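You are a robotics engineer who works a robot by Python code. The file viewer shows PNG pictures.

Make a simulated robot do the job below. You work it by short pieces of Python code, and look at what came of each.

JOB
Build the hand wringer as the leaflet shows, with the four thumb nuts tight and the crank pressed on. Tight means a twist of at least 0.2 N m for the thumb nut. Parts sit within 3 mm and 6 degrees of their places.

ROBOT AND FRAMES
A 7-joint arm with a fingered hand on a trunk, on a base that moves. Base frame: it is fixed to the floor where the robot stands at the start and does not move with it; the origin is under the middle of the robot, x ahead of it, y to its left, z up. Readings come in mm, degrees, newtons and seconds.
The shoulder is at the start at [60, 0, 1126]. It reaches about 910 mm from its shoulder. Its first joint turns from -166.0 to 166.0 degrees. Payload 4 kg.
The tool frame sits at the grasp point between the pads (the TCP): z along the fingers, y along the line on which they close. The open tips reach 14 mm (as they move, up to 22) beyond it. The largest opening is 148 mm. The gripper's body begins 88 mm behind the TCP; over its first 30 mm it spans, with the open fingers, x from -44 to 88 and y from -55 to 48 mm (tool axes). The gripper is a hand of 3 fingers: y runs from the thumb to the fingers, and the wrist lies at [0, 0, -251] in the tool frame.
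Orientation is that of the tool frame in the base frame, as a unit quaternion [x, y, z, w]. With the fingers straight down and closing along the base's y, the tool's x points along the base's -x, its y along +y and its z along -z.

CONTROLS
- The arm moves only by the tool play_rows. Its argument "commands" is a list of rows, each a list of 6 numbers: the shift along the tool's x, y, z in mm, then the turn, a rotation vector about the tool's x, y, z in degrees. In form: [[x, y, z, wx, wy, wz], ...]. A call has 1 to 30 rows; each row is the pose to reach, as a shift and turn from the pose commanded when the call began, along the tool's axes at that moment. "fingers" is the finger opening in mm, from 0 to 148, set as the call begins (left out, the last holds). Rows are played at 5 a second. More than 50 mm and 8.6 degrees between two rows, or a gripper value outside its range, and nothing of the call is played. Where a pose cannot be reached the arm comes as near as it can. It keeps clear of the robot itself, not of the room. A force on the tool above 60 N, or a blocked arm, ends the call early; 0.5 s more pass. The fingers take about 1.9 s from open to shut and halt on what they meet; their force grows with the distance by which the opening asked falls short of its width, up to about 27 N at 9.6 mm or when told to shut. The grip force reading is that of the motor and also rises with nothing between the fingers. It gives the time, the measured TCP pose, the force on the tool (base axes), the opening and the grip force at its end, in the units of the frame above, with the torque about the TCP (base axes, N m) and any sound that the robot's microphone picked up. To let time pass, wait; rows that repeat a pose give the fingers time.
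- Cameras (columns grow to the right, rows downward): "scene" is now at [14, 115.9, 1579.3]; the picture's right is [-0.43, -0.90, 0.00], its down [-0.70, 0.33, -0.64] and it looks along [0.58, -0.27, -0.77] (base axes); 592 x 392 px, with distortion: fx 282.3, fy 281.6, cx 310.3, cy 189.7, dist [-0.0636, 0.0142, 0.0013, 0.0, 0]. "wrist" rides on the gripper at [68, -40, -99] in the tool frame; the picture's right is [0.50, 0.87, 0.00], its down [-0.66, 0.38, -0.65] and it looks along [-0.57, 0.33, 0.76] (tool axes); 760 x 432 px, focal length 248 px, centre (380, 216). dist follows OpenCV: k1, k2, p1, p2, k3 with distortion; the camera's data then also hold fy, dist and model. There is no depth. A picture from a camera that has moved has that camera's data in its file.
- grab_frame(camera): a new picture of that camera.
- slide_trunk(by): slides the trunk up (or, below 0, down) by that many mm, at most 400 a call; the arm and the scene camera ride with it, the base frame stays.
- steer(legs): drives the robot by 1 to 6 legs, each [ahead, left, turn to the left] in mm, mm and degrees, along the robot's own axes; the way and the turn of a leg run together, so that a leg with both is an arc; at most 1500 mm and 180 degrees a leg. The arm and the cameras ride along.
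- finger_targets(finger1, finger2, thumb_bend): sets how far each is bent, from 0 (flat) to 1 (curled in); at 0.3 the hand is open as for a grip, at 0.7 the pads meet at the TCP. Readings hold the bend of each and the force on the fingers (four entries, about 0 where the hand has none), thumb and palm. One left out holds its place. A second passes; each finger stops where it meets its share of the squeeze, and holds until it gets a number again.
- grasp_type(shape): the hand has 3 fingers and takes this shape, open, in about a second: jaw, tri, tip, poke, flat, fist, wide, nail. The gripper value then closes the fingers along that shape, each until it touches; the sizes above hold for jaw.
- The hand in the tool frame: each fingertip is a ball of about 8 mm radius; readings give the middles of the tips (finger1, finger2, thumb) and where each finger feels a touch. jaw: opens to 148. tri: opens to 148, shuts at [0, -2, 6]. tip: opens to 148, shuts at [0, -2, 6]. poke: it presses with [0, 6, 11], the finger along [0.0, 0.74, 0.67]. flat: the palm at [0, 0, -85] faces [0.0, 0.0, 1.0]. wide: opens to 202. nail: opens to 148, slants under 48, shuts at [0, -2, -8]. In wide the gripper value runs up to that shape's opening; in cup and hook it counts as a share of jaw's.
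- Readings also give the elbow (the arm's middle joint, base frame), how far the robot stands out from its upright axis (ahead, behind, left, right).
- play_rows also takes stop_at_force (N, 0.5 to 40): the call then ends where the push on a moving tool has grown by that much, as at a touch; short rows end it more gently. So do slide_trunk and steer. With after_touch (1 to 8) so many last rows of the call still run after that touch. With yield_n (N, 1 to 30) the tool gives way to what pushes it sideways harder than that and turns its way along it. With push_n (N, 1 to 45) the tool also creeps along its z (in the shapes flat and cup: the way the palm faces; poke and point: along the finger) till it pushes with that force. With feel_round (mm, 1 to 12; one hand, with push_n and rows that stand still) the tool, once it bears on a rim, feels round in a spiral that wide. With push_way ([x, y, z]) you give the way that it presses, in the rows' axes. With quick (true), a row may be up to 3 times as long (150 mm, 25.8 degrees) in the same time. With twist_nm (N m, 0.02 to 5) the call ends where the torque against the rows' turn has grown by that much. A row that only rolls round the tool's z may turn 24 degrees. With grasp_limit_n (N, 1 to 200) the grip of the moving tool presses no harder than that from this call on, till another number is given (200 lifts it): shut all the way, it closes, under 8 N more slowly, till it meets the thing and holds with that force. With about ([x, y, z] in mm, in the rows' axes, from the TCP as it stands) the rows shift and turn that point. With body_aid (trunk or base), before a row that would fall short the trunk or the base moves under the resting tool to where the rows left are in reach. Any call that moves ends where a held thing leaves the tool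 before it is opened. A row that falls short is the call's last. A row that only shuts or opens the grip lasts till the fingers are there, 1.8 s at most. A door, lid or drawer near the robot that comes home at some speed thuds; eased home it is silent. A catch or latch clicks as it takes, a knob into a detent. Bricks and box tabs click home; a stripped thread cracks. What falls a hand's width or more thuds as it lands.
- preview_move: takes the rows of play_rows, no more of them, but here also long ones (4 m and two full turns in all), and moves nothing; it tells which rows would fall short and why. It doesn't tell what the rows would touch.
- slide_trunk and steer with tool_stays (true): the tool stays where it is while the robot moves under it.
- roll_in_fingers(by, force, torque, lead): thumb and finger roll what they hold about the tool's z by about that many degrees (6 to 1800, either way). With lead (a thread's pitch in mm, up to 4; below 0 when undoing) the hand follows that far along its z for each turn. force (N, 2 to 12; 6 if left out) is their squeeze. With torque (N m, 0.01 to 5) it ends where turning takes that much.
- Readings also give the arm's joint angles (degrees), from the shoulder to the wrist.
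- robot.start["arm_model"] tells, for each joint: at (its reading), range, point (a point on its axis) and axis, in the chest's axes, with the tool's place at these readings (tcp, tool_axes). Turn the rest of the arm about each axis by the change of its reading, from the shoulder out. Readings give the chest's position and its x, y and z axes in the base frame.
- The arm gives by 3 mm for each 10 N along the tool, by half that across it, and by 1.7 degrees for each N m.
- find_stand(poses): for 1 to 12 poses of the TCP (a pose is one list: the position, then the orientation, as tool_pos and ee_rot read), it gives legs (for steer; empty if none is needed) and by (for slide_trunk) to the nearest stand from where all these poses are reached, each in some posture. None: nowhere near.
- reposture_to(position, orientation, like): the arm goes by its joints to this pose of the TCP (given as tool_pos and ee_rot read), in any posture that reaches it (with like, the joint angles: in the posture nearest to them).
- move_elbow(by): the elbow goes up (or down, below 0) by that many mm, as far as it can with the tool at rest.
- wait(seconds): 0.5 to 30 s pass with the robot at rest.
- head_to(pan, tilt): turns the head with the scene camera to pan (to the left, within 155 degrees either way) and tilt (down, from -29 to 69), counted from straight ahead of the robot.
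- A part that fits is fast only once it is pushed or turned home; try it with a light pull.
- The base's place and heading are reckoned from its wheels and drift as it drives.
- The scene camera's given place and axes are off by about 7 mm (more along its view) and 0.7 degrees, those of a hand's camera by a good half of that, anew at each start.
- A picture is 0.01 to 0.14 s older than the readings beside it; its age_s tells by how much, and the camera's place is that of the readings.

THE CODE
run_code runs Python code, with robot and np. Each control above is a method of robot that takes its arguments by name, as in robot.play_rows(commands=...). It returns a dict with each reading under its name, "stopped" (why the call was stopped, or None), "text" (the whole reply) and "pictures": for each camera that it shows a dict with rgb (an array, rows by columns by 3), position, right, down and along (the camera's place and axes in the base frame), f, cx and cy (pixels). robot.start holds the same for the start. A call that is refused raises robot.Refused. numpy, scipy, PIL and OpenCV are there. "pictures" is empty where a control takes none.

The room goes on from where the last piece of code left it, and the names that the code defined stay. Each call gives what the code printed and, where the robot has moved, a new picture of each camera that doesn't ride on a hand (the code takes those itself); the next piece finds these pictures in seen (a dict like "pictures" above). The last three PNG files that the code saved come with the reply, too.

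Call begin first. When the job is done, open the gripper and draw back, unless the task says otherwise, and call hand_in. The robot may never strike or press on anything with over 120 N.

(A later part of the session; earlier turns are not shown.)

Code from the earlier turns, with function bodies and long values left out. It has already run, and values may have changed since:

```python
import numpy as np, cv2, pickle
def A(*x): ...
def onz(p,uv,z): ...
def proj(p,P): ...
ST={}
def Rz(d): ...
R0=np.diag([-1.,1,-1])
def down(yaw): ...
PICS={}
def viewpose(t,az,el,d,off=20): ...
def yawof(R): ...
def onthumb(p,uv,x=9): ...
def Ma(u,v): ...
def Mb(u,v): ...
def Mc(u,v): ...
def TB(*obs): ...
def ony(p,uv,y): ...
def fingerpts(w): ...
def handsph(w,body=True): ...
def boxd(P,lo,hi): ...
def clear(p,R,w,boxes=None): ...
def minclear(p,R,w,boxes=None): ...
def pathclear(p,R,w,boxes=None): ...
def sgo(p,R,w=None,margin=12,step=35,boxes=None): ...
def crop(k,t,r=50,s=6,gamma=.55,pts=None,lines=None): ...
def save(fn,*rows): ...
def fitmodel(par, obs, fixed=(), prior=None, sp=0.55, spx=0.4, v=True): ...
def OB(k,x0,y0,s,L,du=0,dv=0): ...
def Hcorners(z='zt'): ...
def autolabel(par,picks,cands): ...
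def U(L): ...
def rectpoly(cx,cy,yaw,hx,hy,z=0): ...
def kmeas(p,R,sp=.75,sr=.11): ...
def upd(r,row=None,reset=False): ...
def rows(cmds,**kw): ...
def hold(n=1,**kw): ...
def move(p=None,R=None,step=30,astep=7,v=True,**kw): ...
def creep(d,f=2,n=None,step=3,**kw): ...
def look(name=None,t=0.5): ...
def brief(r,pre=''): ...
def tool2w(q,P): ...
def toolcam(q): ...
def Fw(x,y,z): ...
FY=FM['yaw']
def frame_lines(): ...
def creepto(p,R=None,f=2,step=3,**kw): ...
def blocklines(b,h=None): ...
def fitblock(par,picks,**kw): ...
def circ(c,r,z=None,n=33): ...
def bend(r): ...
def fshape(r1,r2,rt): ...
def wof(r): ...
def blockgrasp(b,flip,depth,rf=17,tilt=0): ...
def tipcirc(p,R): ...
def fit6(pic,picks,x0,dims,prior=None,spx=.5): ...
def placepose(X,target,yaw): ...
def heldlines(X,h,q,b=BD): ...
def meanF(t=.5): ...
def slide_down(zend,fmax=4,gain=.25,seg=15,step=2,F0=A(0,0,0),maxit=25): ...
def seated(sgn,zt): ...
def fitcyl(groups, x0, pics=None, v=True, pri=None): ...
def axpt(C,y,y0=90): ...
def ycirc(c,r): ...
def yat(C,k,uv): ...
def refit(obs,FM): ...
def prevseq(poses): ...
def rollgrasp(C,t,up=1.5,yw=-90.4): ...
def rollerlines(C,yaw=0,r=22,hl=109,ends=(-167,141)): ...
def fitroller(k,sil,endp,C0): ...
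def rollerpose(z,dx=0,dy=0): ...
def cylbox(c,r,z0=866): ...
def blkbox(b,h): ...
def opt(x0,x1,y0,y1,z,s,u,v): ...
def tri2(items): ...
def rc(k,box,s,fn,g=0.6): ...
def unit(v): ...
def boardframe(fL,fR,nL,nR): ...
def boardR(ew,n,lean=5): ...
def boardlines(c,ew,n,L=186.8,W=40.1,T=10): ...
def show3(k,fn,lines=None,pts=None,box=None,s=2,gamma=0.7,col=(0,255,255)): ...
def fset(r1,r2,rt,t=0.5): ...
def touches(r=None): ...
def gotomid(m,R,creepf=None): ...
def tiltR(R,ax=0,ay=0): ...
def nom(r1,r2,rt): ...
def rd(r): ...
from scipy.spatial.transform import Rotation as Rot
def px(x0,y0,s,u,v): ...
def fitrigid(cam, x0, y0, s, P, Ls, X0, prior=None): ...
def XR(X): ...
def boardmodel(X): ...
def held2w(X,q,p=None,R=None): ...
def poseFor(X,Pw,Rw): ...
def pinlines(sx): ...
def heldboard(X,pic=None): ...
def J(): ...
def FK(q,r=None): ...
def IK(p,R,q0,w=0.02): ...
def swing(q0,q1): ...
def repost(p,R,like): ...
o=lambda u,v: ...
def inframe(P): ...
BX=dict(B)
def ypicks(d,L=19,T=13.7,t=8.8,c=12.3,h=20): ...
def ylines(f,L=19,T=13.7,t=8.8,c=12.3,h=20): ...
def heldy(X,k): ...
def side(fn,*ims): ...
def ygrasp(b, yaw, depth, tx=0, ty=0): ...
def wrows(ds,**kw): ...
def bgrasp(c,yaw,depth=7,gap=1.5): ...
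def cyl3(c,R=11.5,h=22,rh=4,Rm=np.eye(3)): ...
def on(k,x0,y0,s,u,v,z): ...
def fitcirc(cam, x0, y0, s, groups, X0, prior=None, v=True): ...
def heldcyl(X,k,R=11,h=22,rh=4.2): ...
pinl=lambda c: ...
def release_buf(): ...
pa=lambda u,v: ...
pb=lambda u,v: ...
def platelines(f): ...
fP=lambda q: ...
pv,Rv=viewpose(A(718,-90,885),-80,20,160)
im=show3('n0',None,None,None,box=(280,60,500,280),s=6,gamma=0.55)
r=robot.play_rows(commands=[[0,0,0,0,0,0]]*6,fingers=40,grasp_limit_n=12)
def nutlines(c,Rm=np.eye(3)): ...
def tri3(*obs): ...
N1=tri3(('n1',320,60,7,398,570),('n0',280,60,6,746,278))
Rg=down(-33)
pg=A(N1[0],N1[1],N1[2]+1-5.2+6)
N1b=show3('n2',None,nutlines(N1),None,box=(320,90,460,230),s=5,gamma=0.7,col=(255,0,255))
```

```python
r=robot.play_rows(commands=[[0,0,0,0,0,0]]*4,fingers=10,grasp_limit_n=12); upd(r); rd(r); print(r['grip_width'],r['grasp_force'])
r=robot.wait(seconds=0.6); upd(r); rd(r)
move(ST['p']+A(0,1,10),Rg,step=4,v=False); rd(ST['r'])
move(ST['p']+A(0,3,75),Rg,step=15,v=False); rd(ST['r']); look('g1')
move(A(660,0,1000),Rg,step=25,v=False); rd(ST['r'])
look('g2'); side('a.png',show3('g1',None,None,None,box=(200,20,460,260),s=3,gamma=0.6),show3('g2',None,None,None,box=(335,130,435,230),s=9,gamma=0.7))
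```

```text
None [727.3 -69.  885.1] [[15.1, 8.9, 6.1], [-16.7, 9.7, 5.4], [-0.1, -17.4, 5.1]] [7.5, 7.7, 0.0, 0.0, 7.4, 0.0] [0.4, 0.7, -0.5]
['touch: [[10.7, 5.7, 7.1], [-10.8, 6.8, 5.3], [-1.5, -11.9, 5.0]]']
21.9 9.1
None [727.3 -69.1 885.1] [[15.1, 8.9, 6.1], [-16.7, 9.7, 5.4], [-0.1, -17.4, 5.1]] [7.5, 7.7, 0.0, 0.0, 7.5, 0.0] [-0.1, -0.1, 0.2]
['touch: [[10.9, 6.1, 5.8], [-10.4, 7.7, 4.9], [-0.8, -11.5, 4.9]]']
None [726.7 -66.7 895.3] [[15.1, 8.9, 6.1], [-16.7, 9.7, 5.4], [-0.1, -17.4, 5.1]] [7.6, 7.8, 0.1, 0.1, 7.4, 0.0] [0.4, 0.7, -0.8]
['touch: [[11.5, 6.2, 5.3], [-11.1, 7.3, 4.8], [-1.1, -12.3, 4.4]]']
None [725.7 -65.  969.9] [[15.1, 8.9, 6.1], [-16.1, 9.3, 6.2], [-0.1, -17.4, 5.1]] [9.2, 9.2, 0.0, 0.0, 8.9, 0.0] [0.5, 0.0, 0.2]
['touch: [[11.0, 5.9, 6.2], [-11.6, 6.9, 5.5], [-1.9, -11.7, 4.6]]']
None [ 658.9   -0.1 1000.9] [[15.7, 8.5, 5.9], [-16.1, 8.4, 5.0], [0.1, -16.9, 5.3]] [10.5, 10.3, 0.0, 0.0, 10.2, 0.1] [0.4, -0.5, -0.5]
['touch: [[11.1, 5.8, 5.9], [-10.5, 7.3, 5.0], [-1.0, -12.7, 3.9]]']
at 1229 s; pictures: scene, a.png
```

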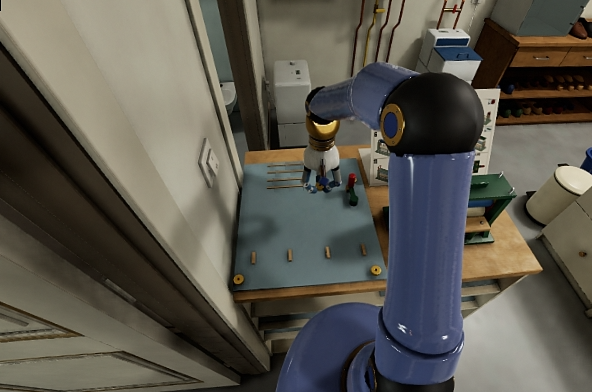

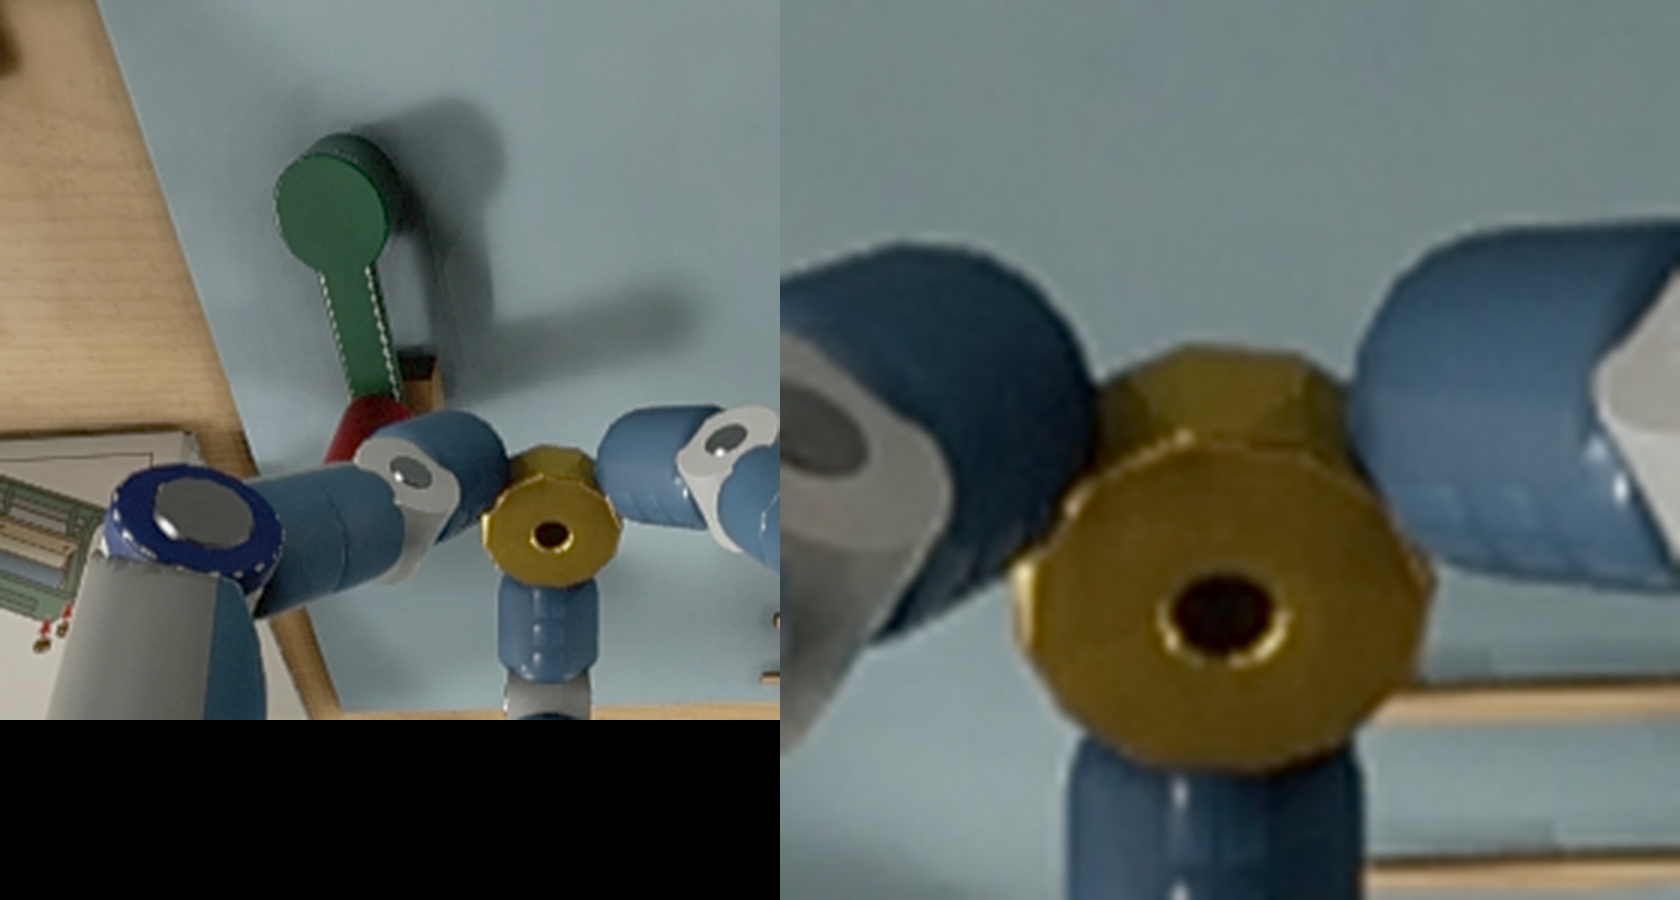

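```python
cam=toolcam(PICS['g2'])
G=[(12.75,0,[(450,435),(232,600),(445,772),(654,590),(295,490),(605,500),(295,725),(610,700)]),(4.0,0,[(380,615),(510,615),(445,667),(445,565)]),(12.75,-10.5,[(460,343),(360,365),(550,372)])]
XN=fitcirc(cam,335,130,9,G,A(0,0,-1,0,0),prior=A(0,0,1,0.1,0.1))
stud=lambda sx,sy: Fw(sx*27.9,sy*124.75,1058.8)+A(0.5,-0.2,0)
S1_=stud(-1,1); YN=-60
def nutpose(X,s,yaw):
    R=down(yaw); return s-R@R0.T@(X[:3]+XR(X)@A(0,0,-16)),R
pN,RN=nutpose(XN,S1_,YN); print(pN)
move(A(620,-100,1125),RN,step=30,v=False)
move(pN+A(0,0,45),RN,step=25,v=False); J()
move(pN+A(0,0,22),RN,step=8,v=False); move(pN+A(0,0,18),RN,step=8,v=False); print(ST['p']-pN,ST['mp']-pN)
look('g3')
studl=lambda s:[[s+A(3*np.cos(t),3*np.sin(t),z) for t in np.linspace(0,6.283,17)] for z in (0,-17.8)]
def heldnut(X,k):
    p=PICS[k]; return nutlines(held2w(X,(0,0,0),p['ap'],p['aR']),p['aR']@R0.T@XR(X))
show3('g3','a.png',heldnut(XN,'g3')+studl(S1_),None,box=(335,90,435,230),s=8,gamma=0.7,col=(255,0,255))
```

```text
X [ 0.86  0.68 -1.27 -0.76 -0.28] 
res [ 0.4   0.21 -0.21  0.14 -0.01 -0.25 -0.17 -0.45 -0.25  0.09 -0.11 -0.2   0.14 -0.66 -0.22  0.    0.   -0.27 -0.08 -0.03] 
sd [0.16 0.11 0.26 0.94 0.75]
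[ 561.07 -223.89 1076.07]
joints [ 24.   7.   1. 104.  -0.  69. -53.] turn [230.0, -120.0] elbow [ 271. -100. 1455.]
[-0.23  0.1  18.17] [-0.87  0.39 18.63]
at 1234 s; pictures: scene, a.png
```

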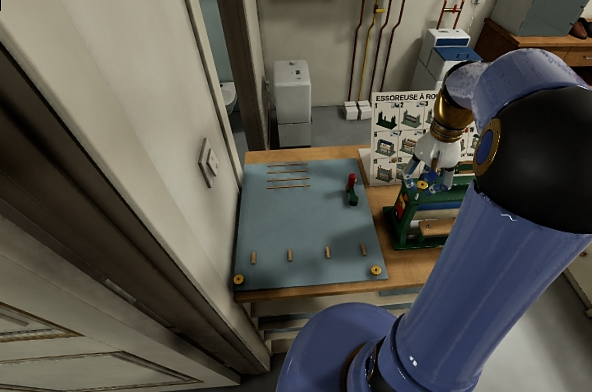

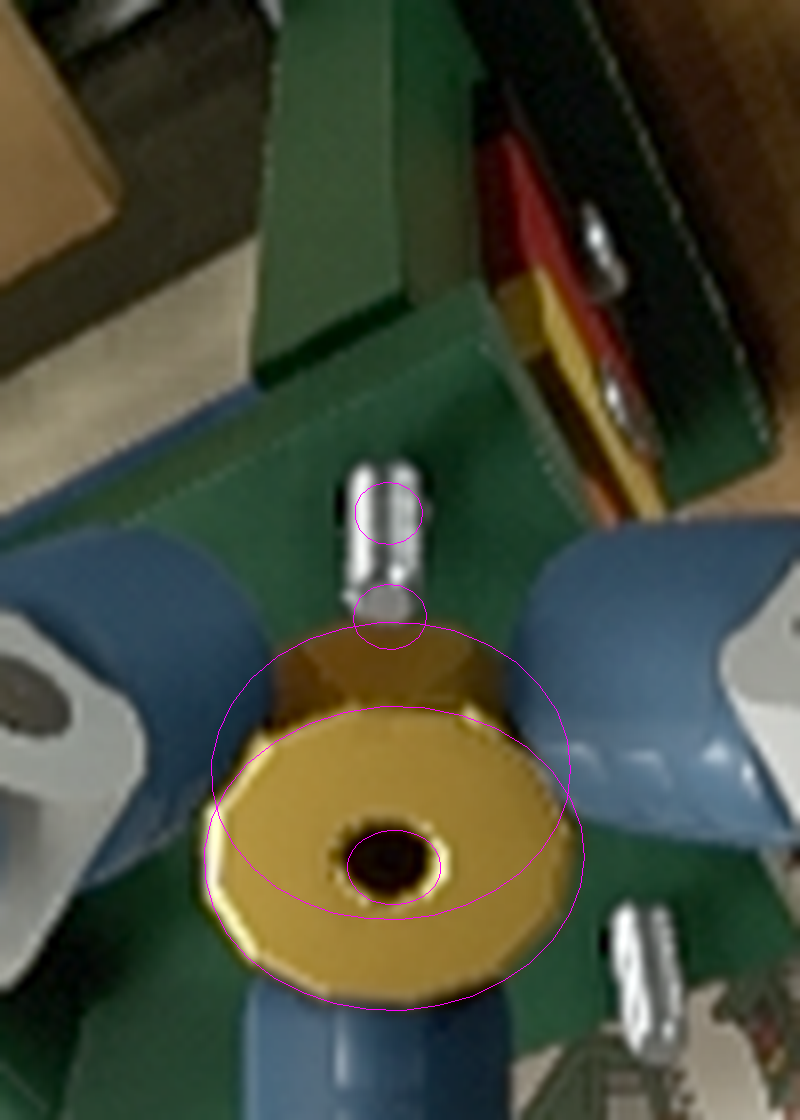

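```python
p=PICS['g3']; zt=held2w(XN,(0,0,0),p['ap'],p['aR'])[2]
st=on('g3',335,90,8,385,605,1058.8); nh=on('g3',335,90,8,388,861,zt); print(st,S1_,nh)
d=(st-nh)*A(1,1,0); print(d)
wrows([tuple(d+A(0,0,-6)),tuple(d+A(0,0,-12)),tuple(d+A(0,0,-12))]); print(ST['p']-pN,ST['mp']-pN)
wrows([(0,0,-1.0*i) for i in range(1,16)],stop_at_force=2.5); rd(ST['r']); print(ST['p']-pN,ST['mp']-pN,ST['r']['wrist_torque'])
look('g4'); show3('g4','a.png',None,None,box=(335,90,435,230),s=7,gamma=0.7)
```

```text
[ 560.75 -224.25 1058.8 ] [ 561.95 -224.47 1058.8 ] [ 561.07 -224.33 1092.7 ]
[-0.32  0.08 -0.  ]
[-0.14  0.21  6.13] [1.73 0.59 7.03]
None [ 560.4 -225.8 1067.2] [[15.6, 8.4, 5.7], [-16.1, 8.4, 5.0], [-0.2, -16.8, 4.8]] [8.1, 7.5, 0.0, 0.0, 8.4, 0.0] [-0.7, 0.1, 0.0]
['touch: [[11.2, 5.6, 5.3], [-11.2, 7.4, 5.2], [-0.1, -11.7, 4.5]]']
[-0.24 -0.2  -8.87] [-0.67 -1.91 -8.87] [-0.03, 0.01, 0.01]
at 1239 s; pictures: scene, a.png
```

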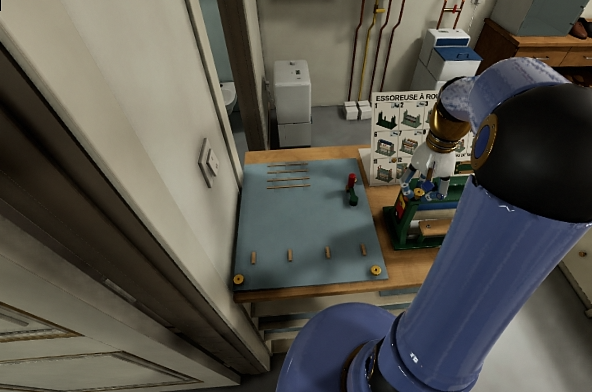

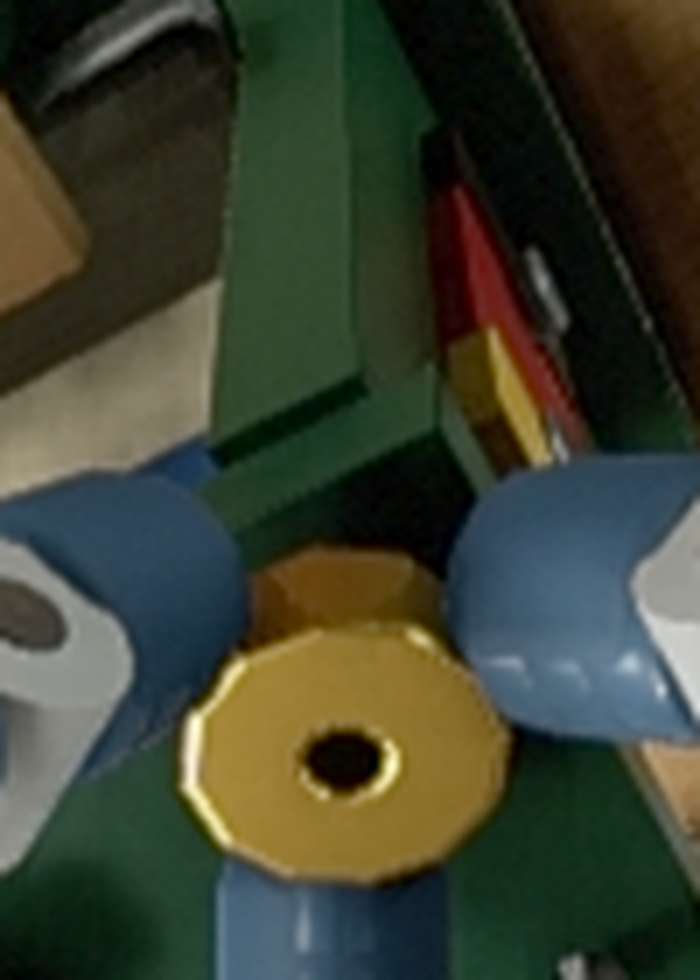

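```python
wrows([(0,0,-0.8*i) for i in range(1,16)],stop_at_force=2.5); rd(ST['r']); print(ST['p']-pN,ST['mp']-pN,ST['r']['wrist_torque'])
r=robot.wait(seconds=0.6); upd(r); rd(r)
look('g4'); show3('g4','a.png',None,None,box=(335,90,435,230),s=7,gamma=0.7)
```

```text
stopped in row 12: the force on the tool changed by as much as was asked; the commanded pose now lies on the row's line, as far along as the tool got [ 560.4 -224.9 1059.3] [[15.5, 9.0, 5.9], [-16.6, 8.8, 5.4], [-0.2, -16.8, 4.8]] [11.2, 10.6, 0.1, 0.1, 11.2, 0.0] [-0.3, 0.9, 1.5]
['touch: [[11.0, 6.1, 5.6], [-11.7, 7.4, 5.2], [-0.5, -12.6, 5.3]]']
[ -0.67  -1.01 -16.77] [ -0.67  -1.01 -16.77] [-0.01, 0.03, 0.01]
None [ 560.4 -224.9 1059.3] [[15.5, 9.0, 5.9], [-16.6, 8.8, 5.4], [-0.2, -16.8, 4.8]] [11.2, 10.6, 0.0, 0.0, 11.2, 0.0] [-0.2, 0.5, 1.1]
['touch: [[10.6, 6.3, 6.0], [-11.8, 6.1, 4.7], [-0.1, -11.8, 4.7]]']
at 1242 s; pictures: scene, a.png
```

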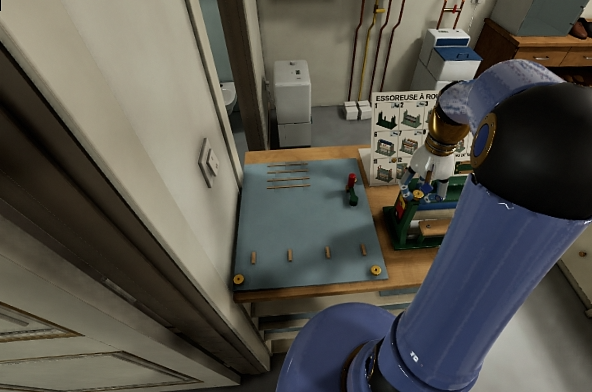

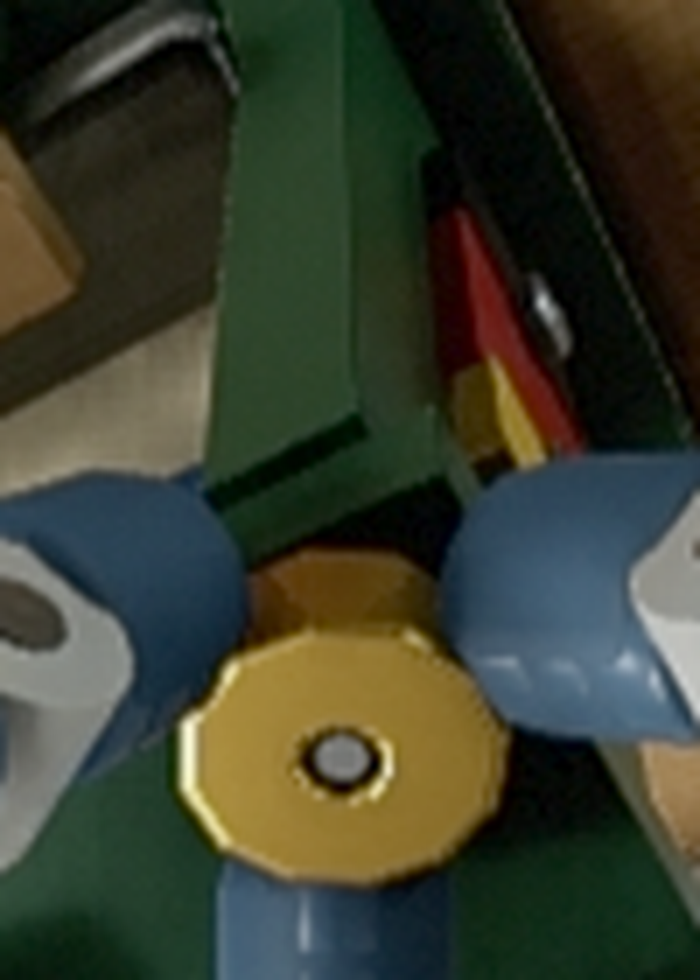

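```python
def rt(r): print(r['stopped'],np.round(r['tool_pos'],1),'yaw',round(yawof(Rot.from_quat(r['ee_rot']).as_matrix()),1),'F',r['contact_force'],'T',r['wrist_torque'],r['finger forces'][:5],r.get("joints allow a turn about the tool's z of"),[l for l in r['text'].split('\n') if 'sound' in l or 'click' in l or 'crack' in l])
def turn(deg,step=6,tw=0.25,dz=0,about=(-0.6,0.4,0),**kw):
    n=int(np.ceil(abs(deg)/step)); cmds=[[0,0,dz*i/n,0,0,deg*i/n] for i in range(1,n+1)]
    cmds+= [cmds[-1]]*min(2,30-n)
    k=dict(commands=cmds,about=list(about),**kw)
    if tw: k['twist_nm']=tw
    r=robot.play_rows(**k); upd(r,reset=True); rt(r); return r
for i in range(3):
    r=turn(50,grasp_limit_n=18)
    if r['stopped']: break
look('g4'); show3('g4','a.png',None,None,box=(335,90,435,230),s=7,gamma=0.7)
```

```text
None [ 561.4 -222.9 1060.7] yaw -110.1 F [-0.7, -0.8, 0.0] T [-0.03, 0.0, 0.06] [15.7, 16.4, 0.0, 0.1, 16.6] [180.0, -170.0] []
None [ 560.7 -223.8 1058.7] yaw -160.1 F [-0.4, 0.2, 0.3] T [-0.03, 0.0, 0.06] [11.4, 11.6, 0.0, 0.1, 11.2] [130.0, -220.0] []
None [ 561.1 -224.3 1058.9] yaw -210.0 F [-1.0, 0.7, -3.0] T [-0.03, 0.02, 0.02] [14.8, 14.7, 0.1, 0.0, 14.8] [80.0, -270.0] []
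at 1250 s; pictures: scene, a.png
```

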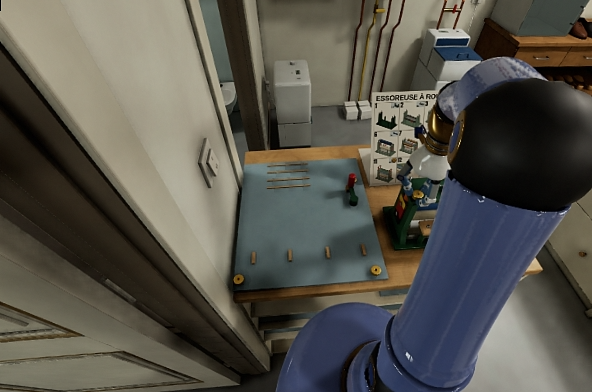

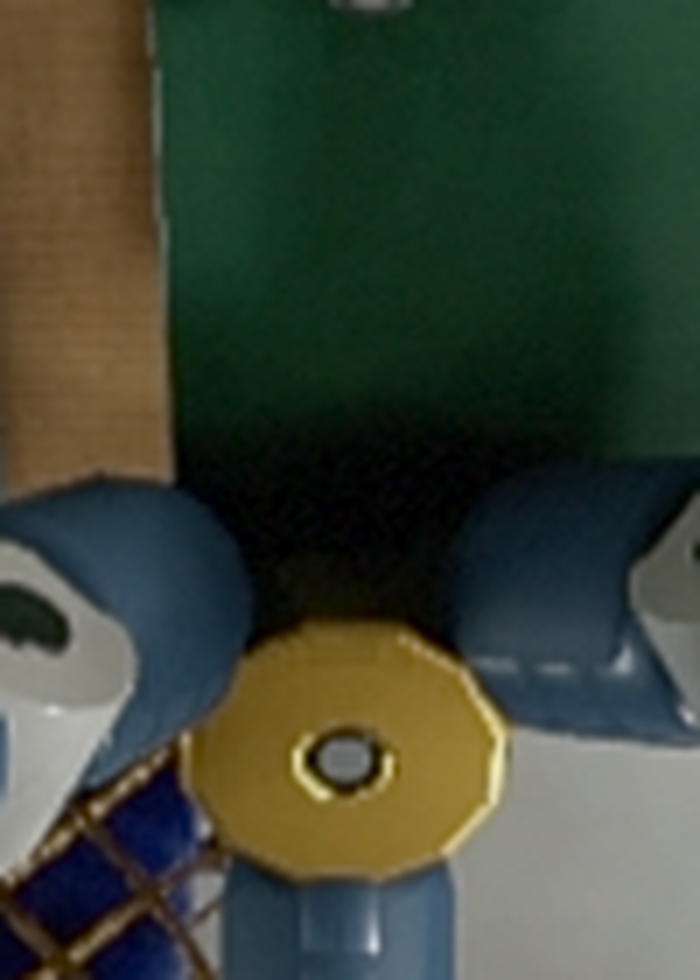

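```python
r=turn(55,dz=0.8)
look('g4'); show3('g4','a.png',None,None,box=(335,130,435,230),s=7,gamma=0.7)
```

```text
None [ 564.3 -224.6 1059.1] yaw 94.8 F [0.1, -0.5, 0.7] T [-0.01, 0.01, 0.04] [16.8, 16.6, 0.0, 0.0, 16.2] [30.0, -330.0] []
at 1253 s; pictures: scene, a.png
```

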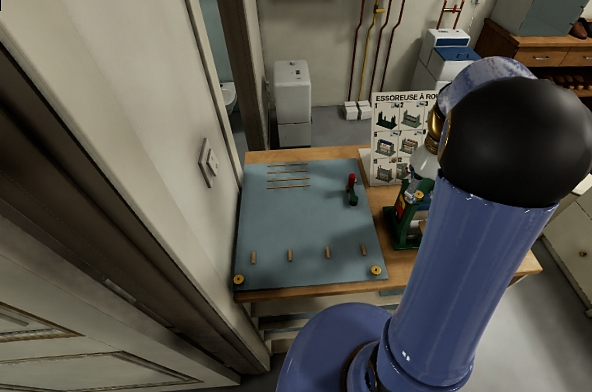

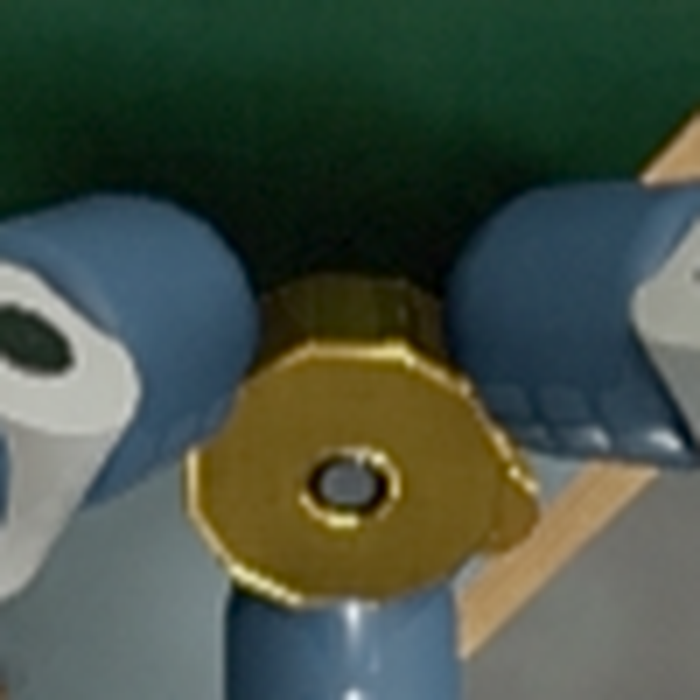

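```python
r=robot.play_rows(commands=[[0,0,0,0,0,0]]*4,fingers=36); upd(r,reset=True); rt(r)
wrows([(0,0,8),(0,0,16),(0,0,24),(0,0,24)]); print(ST['p'],ST['mp'])
r=turn(-150,step=20,tw=0,about=(0,0,0)); r=turn(-150,step=20,tw=0,about=(0,0,0)); J()
move(A(561,-224,1084),down(35),v=False); print(ST['p'],ST['mp'])
look('g5'); show3('g5','a.png',platelines(fP)+nutlines(A(560.8,-224.3,1057.5)),None,box=(280,40,500,260),s=5,gamma=0.6,col=(255,0,255))
```

```text
None [ 564.4 -224.6 1058.9] yaw 94.6 F [-0.2, 0.4, 0.3] T [0.0, 0.01, -0.02] [0.0, 0.0, 0.1, 0.0, 0.1] [30.0, -330.0] []
[ 563.35 -225.02 1083.22] [ 562.4 -225.4 1083.5]
None [ 562.1 -225.  1083.3] yaw -114.7 F [-0.3, -0.2, -0.2] T [-0.01, -0.01, 0.04] [0.1, 0.0, 0.0, 0.1, 0.0] [180.0, -180.0] []
None [ 563.2 -224.9 1082.6] yaw 35.2 F [-0.1, -0.1, -0.1] T [0.02, -0.03, -0.03] [0.1, 0.0, 0.1, 0.1, 0.0] [330.0, -30.0] []
joints [  28.   10.    5.  107.   -1.   63. -148.] turn [330.0, -30.0] elbow [ 283. -109. 1450.]
[ 560.53 -224.21 1084.05] [ 560.1 -224.4 1084.1]
at 1261 s; pictures: scene, a.png
```

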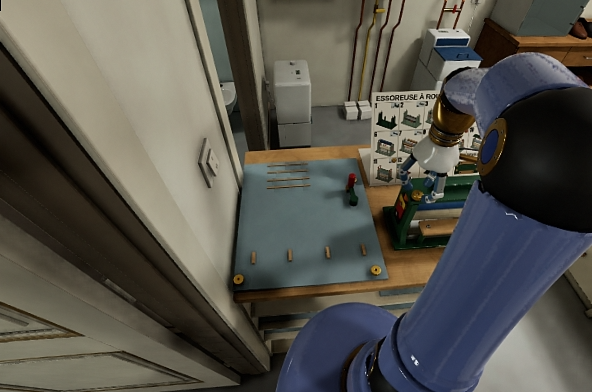

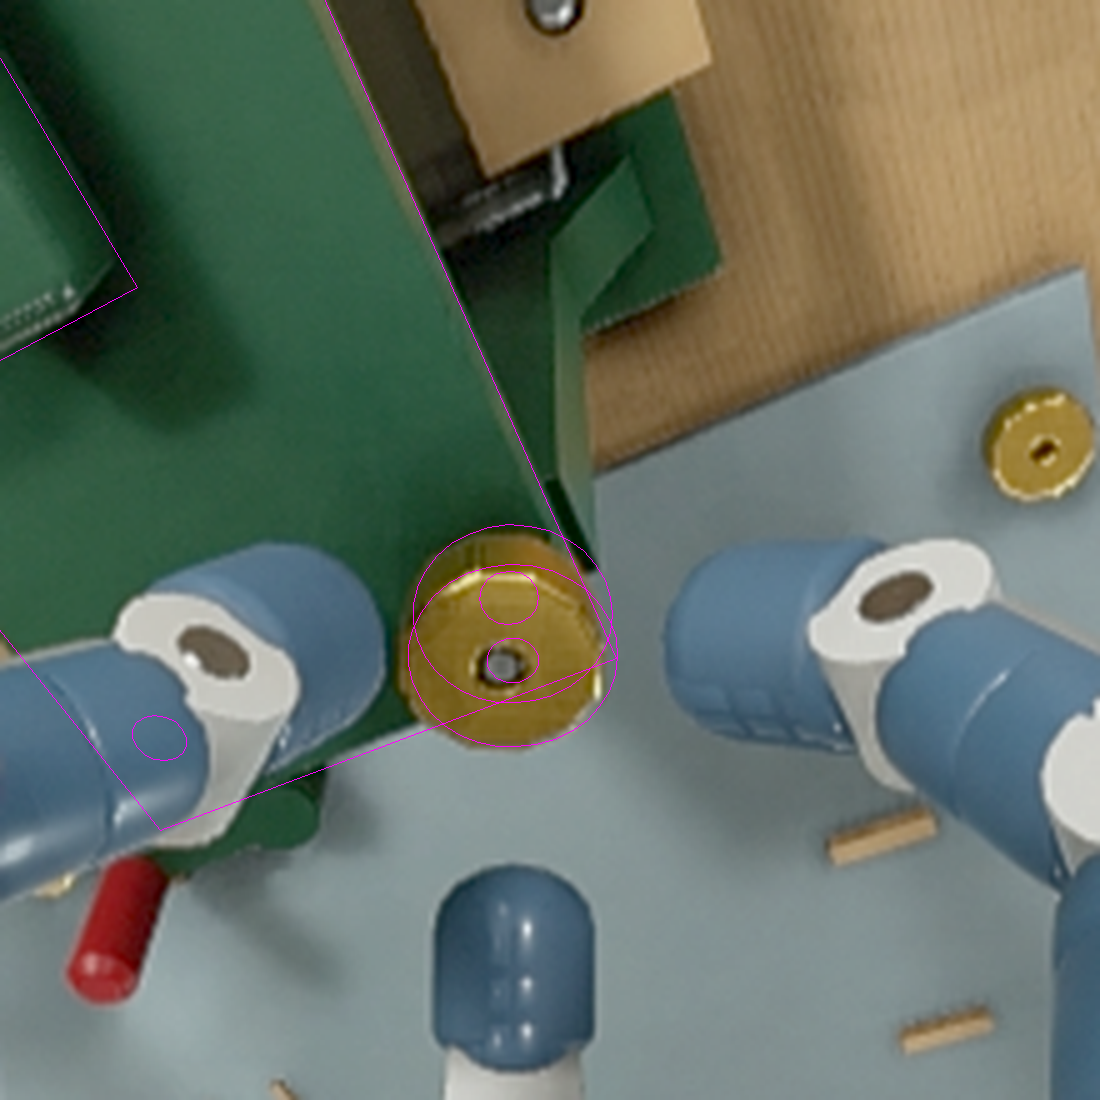

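```python
move(A(562.0,-224.2,1066),down(35),step=8,v=False)
creepto(A(562.0,-224.2,1058.8),down(35),2.5,2); rd(ST['r'])
r=robot.play_rows(commands=[[0,0,0,0,0,0]]*5,fingers=10,grasp_limit_n=18); upd(r); rt(r)
for i in range(5):
    r=turn(56,step=3,tw=0.22,dz=0.15,about=(0,0,0))
    if r['stopped']: break
r=robot.wait(seconds=0.6); upd(r); rt(r)
look('g4'); show3('g4','a.png',None,None,box=(335,130,435,230),s=7,gamma=0.7)
```

```text
None [ 561.6 -223.7 1059. ] [[23.4, 13.5, 6.2], [-22.1, 13.4, 5.7], [-0.3, -26.1, 6.2]] [0.0, 0.0, 0.0, 0.0, 0.1, 0.0] [-0.1, 0.4, 0.0]
[]
None [ 561.9 -224.  1058.9] yaw 34.8 F [1.9, -1.2, -0.4] T [0.02, -0.04, -0.01] [16.0, 17.6, 0.0, 0.0, 19.3] [330.0, -30.0] []
None [ 561.8 -225.1 1059.4] yaw -21.2 F [-3.2, 0.3, 0.6] T [-0.02, 0.02, 0.06] [16.7, 16.5, 0.1, 0.0, 19.4] [270.0, -80.0] []
None [ 561.7 -224.7 1059.4] yaw -76.9 F [0.5, -0.9, -0.3] T [-0.06, 0.02, 0.06] [15.5, 16.5, 0.0, 0.0, 17.5] [220.0, -140.0] []
None [ 561.8 -224.8 1059.6] yaw -133.1 F [-1.3, 2.2, -0.4] T [0.05, 0.03, -0.01] [12.8, 13.0, 0.0, 0.1, 16.3] [160.0, -190.0] []
None [ 561.7 -223.4 1057.7] yaw -188.7 F [-0.3, -0.1, -0.2] T [-0.05, 0.04, 0.03] [17.3, 18.5, 0.0, 0.0, 19.5] [150.0, -250.0] []
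None [ 562.  -223.8 1057.8] yaw -244.9 F [0.1, 0.4, 0.8] T [-0.02, 0.01, 0.03] [13.0, 12.7, 0.1, 0.0, 13.8] [50.0, -310.0] []
None [ 562.1 -223.8 1057.8] yaw -244.8 F [0.5, -0.2, 0.1] T [-0.03, 0.0, 0.01] [12.8, 12.9, 0.0, 0.0, 13.2] None []
at 1288 s; pictures: scene, a.png
```

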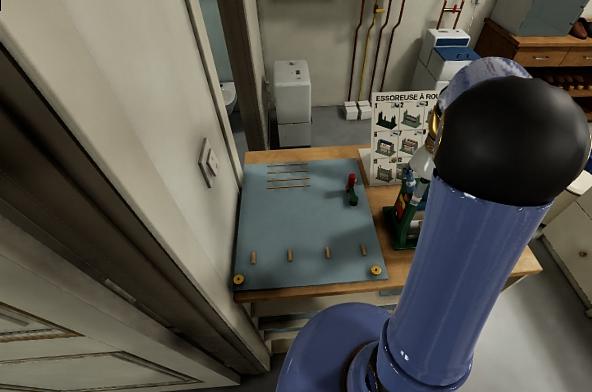

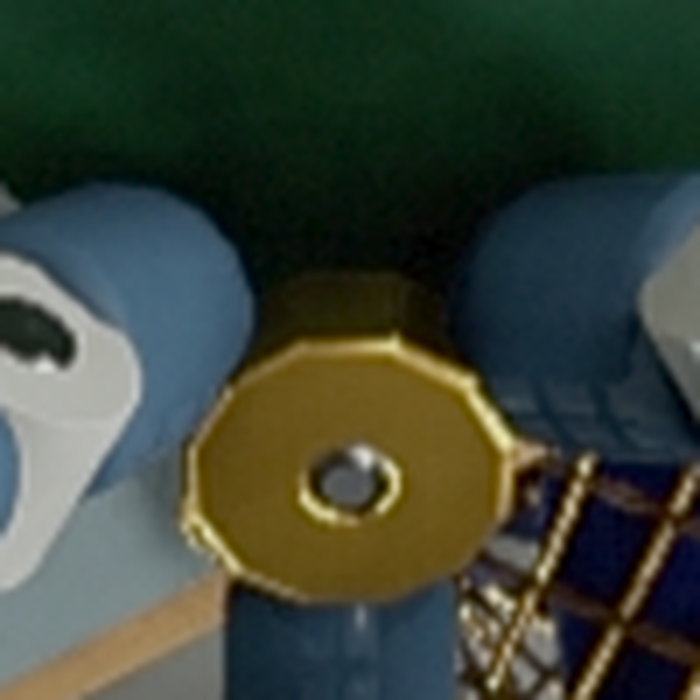

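```python
def back_and_regrip(c,yaw0,z,grip=18):
    r=robot.play_rows(commands=[[0,0,0,0,0,0]]*4,fingers=36); upd(r,reset=True)
    cur=yawof(ST['R']); d=(yaw0-cur)%360
    if d<60: d+=360
    turn(-d/2,step=20,tw=0,about=(0,0,0)); turn(-d/2,step=20,tw=0,about=(0,0,0))
    move(A(c[0],c[1],z),down(yaw0),v=False); move(A(c[0],c[1],z),down(yaw0),v=False)
    r=robot.play_rows(commands=[[0,0,0,0,0,0]]*5,fingers=10,grasp_limit_n=grip); upd(r); rt(r)
def stroke(n=5,deg=56,dz=0.15,tw=0.22):
    for i in range(n):
        r=turn(deg,step=3,tw=tw,dz=dz,about=(0,0,0))
        if r['stopped']: return True
    return False
back_and_regrip((561.9,-224.1),35,1057.8)
done=stroke()
r=robot.wait(seconds=0.6); upd(r); rt(r)
look('g4'); show3('g4','a.png',None,None,box=(335,130,435,230),s=7,gamma=0.7)
```

```text
None [ 562.1 -223.9 1058.1] yaw -105.0 F [-0.6, 0.7, -0.6] T [-0.01, -0.01, -0.01] [0.1, 0.0, 0.0, 0.0, 0.0] [190.0, -170.0] []
None [ 561.2 -223.9 1058.3] yaw 35.0 F [0.4, 0.9, 0.1] T [-0.02, 0.0, -0.01] [0.0, 0.0, 0.0, 0.0, 0.0] [330.0, -30.0] []
None [ 563.1 -224.7 1056.7] yaw 34.8 F [-0.9, 0.2, 0.2] T [0.0, 0.0, -0.02] [10.5, 9.2, 0.1, 0.0, 9.4] [330.0, -30.0] []
None [ 562.8 -224.5 1056.7] yaw -21.0 F [-2.3, 0.1, -0.2] T [0.02, 0.0, 0.05] [11.9, 9.9, 0.0, 0.1, 11.6] [270.0, -80.0] []
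None [ 562.5 -225.  1057.1] yaw -76.9 F [-3.5, 0.6, -0.3] T [0.0, 0.01, 0.04] [14.8, 13.2, 0.1, 0.0, 16.8] [270.0, -140.0] []
None [ 562.4 -224.9 1057.5] yaw -133.0 F [0.0, 0.5, 0.6] T [0.05, 0.02, 0.03] [11.4, 9.3, 0.1, 0.1, 11.4] [160.0, -200.0] []
None [ 562.7 -224.9 1057.5] yaw -188.8 F [-0.9, -0.5, 0.0] T [-0.02, -0.01, 0.02] [10.7, 9.8, 0.0, 0.0, 10.5] [150.0, -250.0] []
None [ 562.8 -225.4 1057.4] yaw -244.9 F [-1.9, 0.3, 0.5] T [-0.02, 0.0, 0.03] [11.2, 10.8, 0.1, 0.0, 9.7] [50.0, -310.0] []
None [ 562.7 -225.4 1057.3] yaw -244.9 F [-2.1, 0.3, -0.7] T [0.0, -0.02, 0.04] [11.1, 10.8, 0.0, 0.0, 9.5] None []
at 1322 s; pictures: scene, a.png
```

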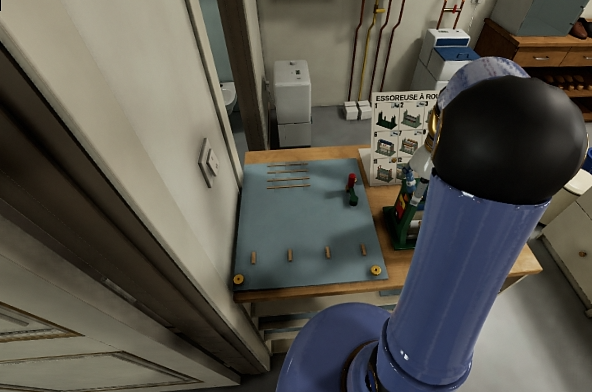

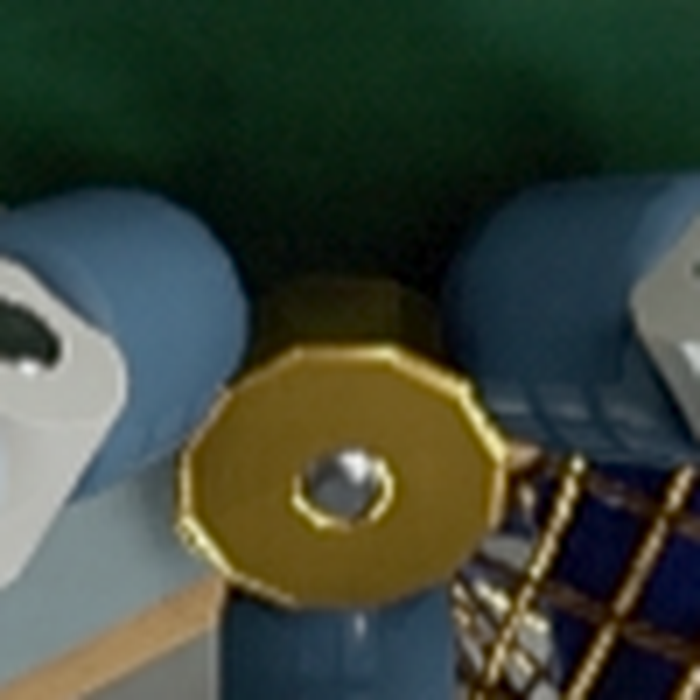

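```python
back_and_regrip((562.0,-224.4),35,1057.0)
done=stroke()
r=robot.wait(seconds=0.6); upd(r); rt(r)
look('g4'); show3('g4','a.png',None,None,box=(335,130,435,230),s=7,gamma=0.7)
```

```text
None [ 564.  -225.3 1057.3] yaw -105.0 F [-0.1, 0.6, -0.3] T [0.01, 0.0, 0.01] [0.1, 0.1, 0.0, 0.0, 0.0] [190.0, -170.0] []
None [ 564.5 -225.4 1057.4] yaw 35.2 F [-0.7, 0.0, 0.7] T [0.02, -0.01, -0.01] [0.1, 0.0, 0.0, 0.0, 0.0] [330.0, -30.0] []
None [ 561.1 -225.2 1056.5] yaw 34.8 F [-0.7, -0.2, 0.2] T [-0.02, 0.03, -0.05] [11.8, 10.4, 0.0, 0.1, 12.0] [330.0, -30.0] []
None [ 561.6 -224.8 1055.8] yaw -20.9 F [-0.3, 2.6, -0.4] T [0.04, 0.01, 0.05] [17.1, 15.1, 0.0, 0.1, 15.4] [270.0, -80.0] []
None [ 561.9 -224.  1056.9] yaw -77.1 F [-0.3, 2.8, -0.7] T [0.01, -0.02, 0.02] [16.3, 14.7, 0.1, 0.1, 15.3] [220.0, -140.0] []
None [ 561.9 -224.1 1057. ] yaw -133.2 F [3.1, 2.6, 0.8] T [0.08, 0.0, 0.04] [17.5, 14.0, 0.0, 0.0, 16.2] [160.0, -190.0] []
None [ 562.  -224.2 1056.7] yaw -189.3 F [3.5, -0.1, 0.3] T [0.02, -0.03, 0.02] [17.2, 14.7, 0.0, 0.1, 17.0] [150.0, -250.0] []
None [ 562.8 -225.6 1055.7] yaw -244.9 F [-0.1, -0.6, 0.0] T [-0.03, 0.0, 0.05] [11.6, 10.9, 0.0, 0.1, 10.8] [50.0, -310.0] []
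None [ 562.8 -225.6 1055.7] yaw -244.9 F [0.8, -0.2, -0.1] T [-0.01, 0.02, 0.03] [11.6, 10.9, 0.0, 0.0, 10.7] None []
at 1355 s; pictures: scene, a.png
```

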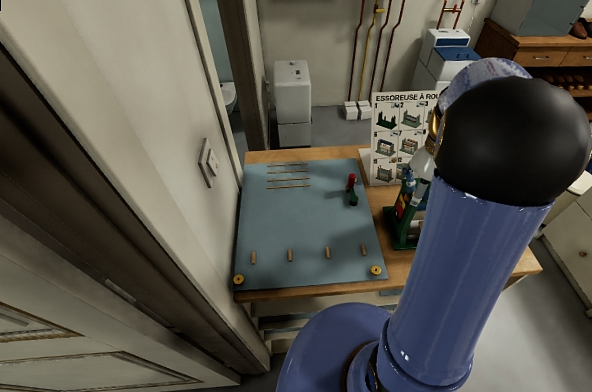

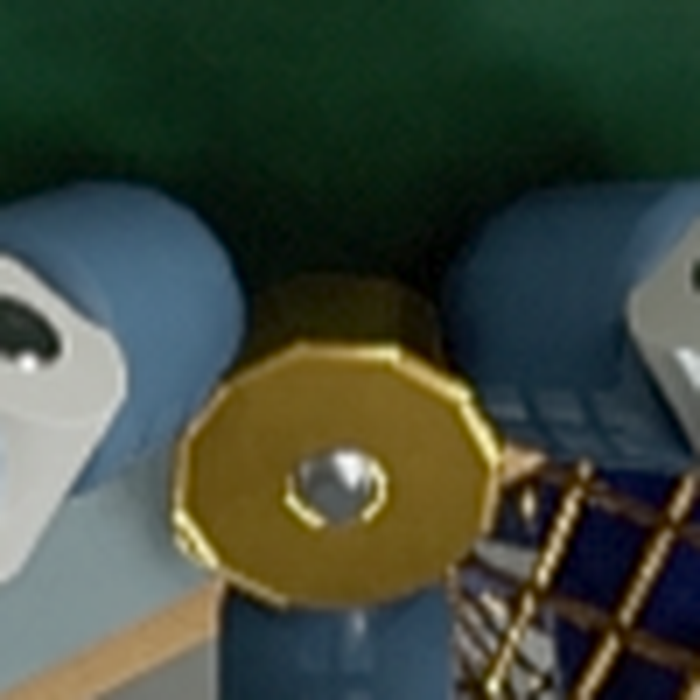

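```python
r=robot.play_rows(commands=[[0,0,0,0,0,0]]*4,fingers=40); upd(r,reset=True)
wrows([(0,0,10),(0,0,30),(0,0,55),(0,0,55)])
turn(-40,step=10,tw=0,about=(0,0,0))
r=robot.play_rows(commands=[[0,0,0,0,0,0]]*2,fingers=148); upd(r)
BX['plate']=(Fw(0,0,1047),Rz(FY),[41,141,16])
sgo(A(580,-120,1120),down(-170),148,boxes=BX)
pv,Rv=viewpose(A(570,-224,1048),-90,8,135,off=20); print(pv,Rv[:,2],minclear(pv,Rv,148,BX),pv-251*Rv[:,2],prevseq([(pv,Rv)])[:100])
```

```text
None [ 563.  -223.8 1110.8] yaw -205.3 F [1.1, 0.4, -0.1] T [0.0, -0.01, 0.01] [0.1, 0.0, 0.1, 0.0, 0.0] [80.0, -260.0] []
[ 570.27 -215.95 1088.46] [ 0.   -0.88 -0.48] (2.6, 'frameL') [ 570.16    3.91 1209.54] every row is in reach
at 1363 s; pictures: scene
```

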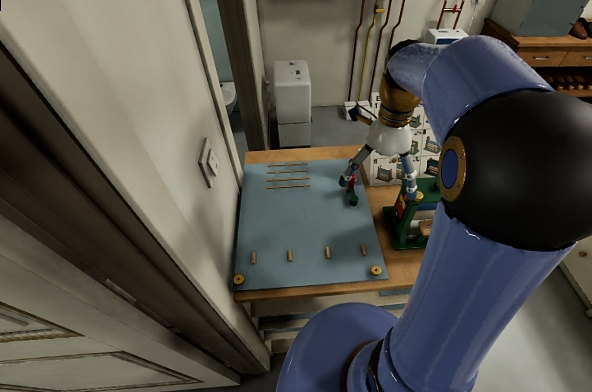

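```python
pv,Rv=viewpose(A(575,-224,1048),-90,6,165,off=20); print(pv,minclear(pv,Rv,148,BX))
sgo(pv+A(0,50,40),Rv,148,boxes=BX); sgo(pv,Rv,148,boxes=BX); J(); look('v0')
c=proj(PICS['v0'],A(575,-224,1048)); bx=(int(c[0]-60),int(c[1]-45),int(c[0]+75),int(c[1]+30))
a=show3('v0',None,None,None,box=bx,s=10,gamma=0.6).rotate(180); a.save('a.png')
show3('v0',None,platelines(fP)+nutlines(A(562,-224.3,1055.5))+studl(stud(1,1)),None,box=bx,s=10,gamma=0.6).rotate(180).save('b.png')
```

```text
[ 575.27 -184.71 1091.29] (32.5, 'frameL')
joints [-24.  21. -10. 118. -59.  77.  79.] turn [100.0, -250.0] elbow [ 342.   -8. 1426.]
at 1367 s; pictures: scene, a.png, b.png
```

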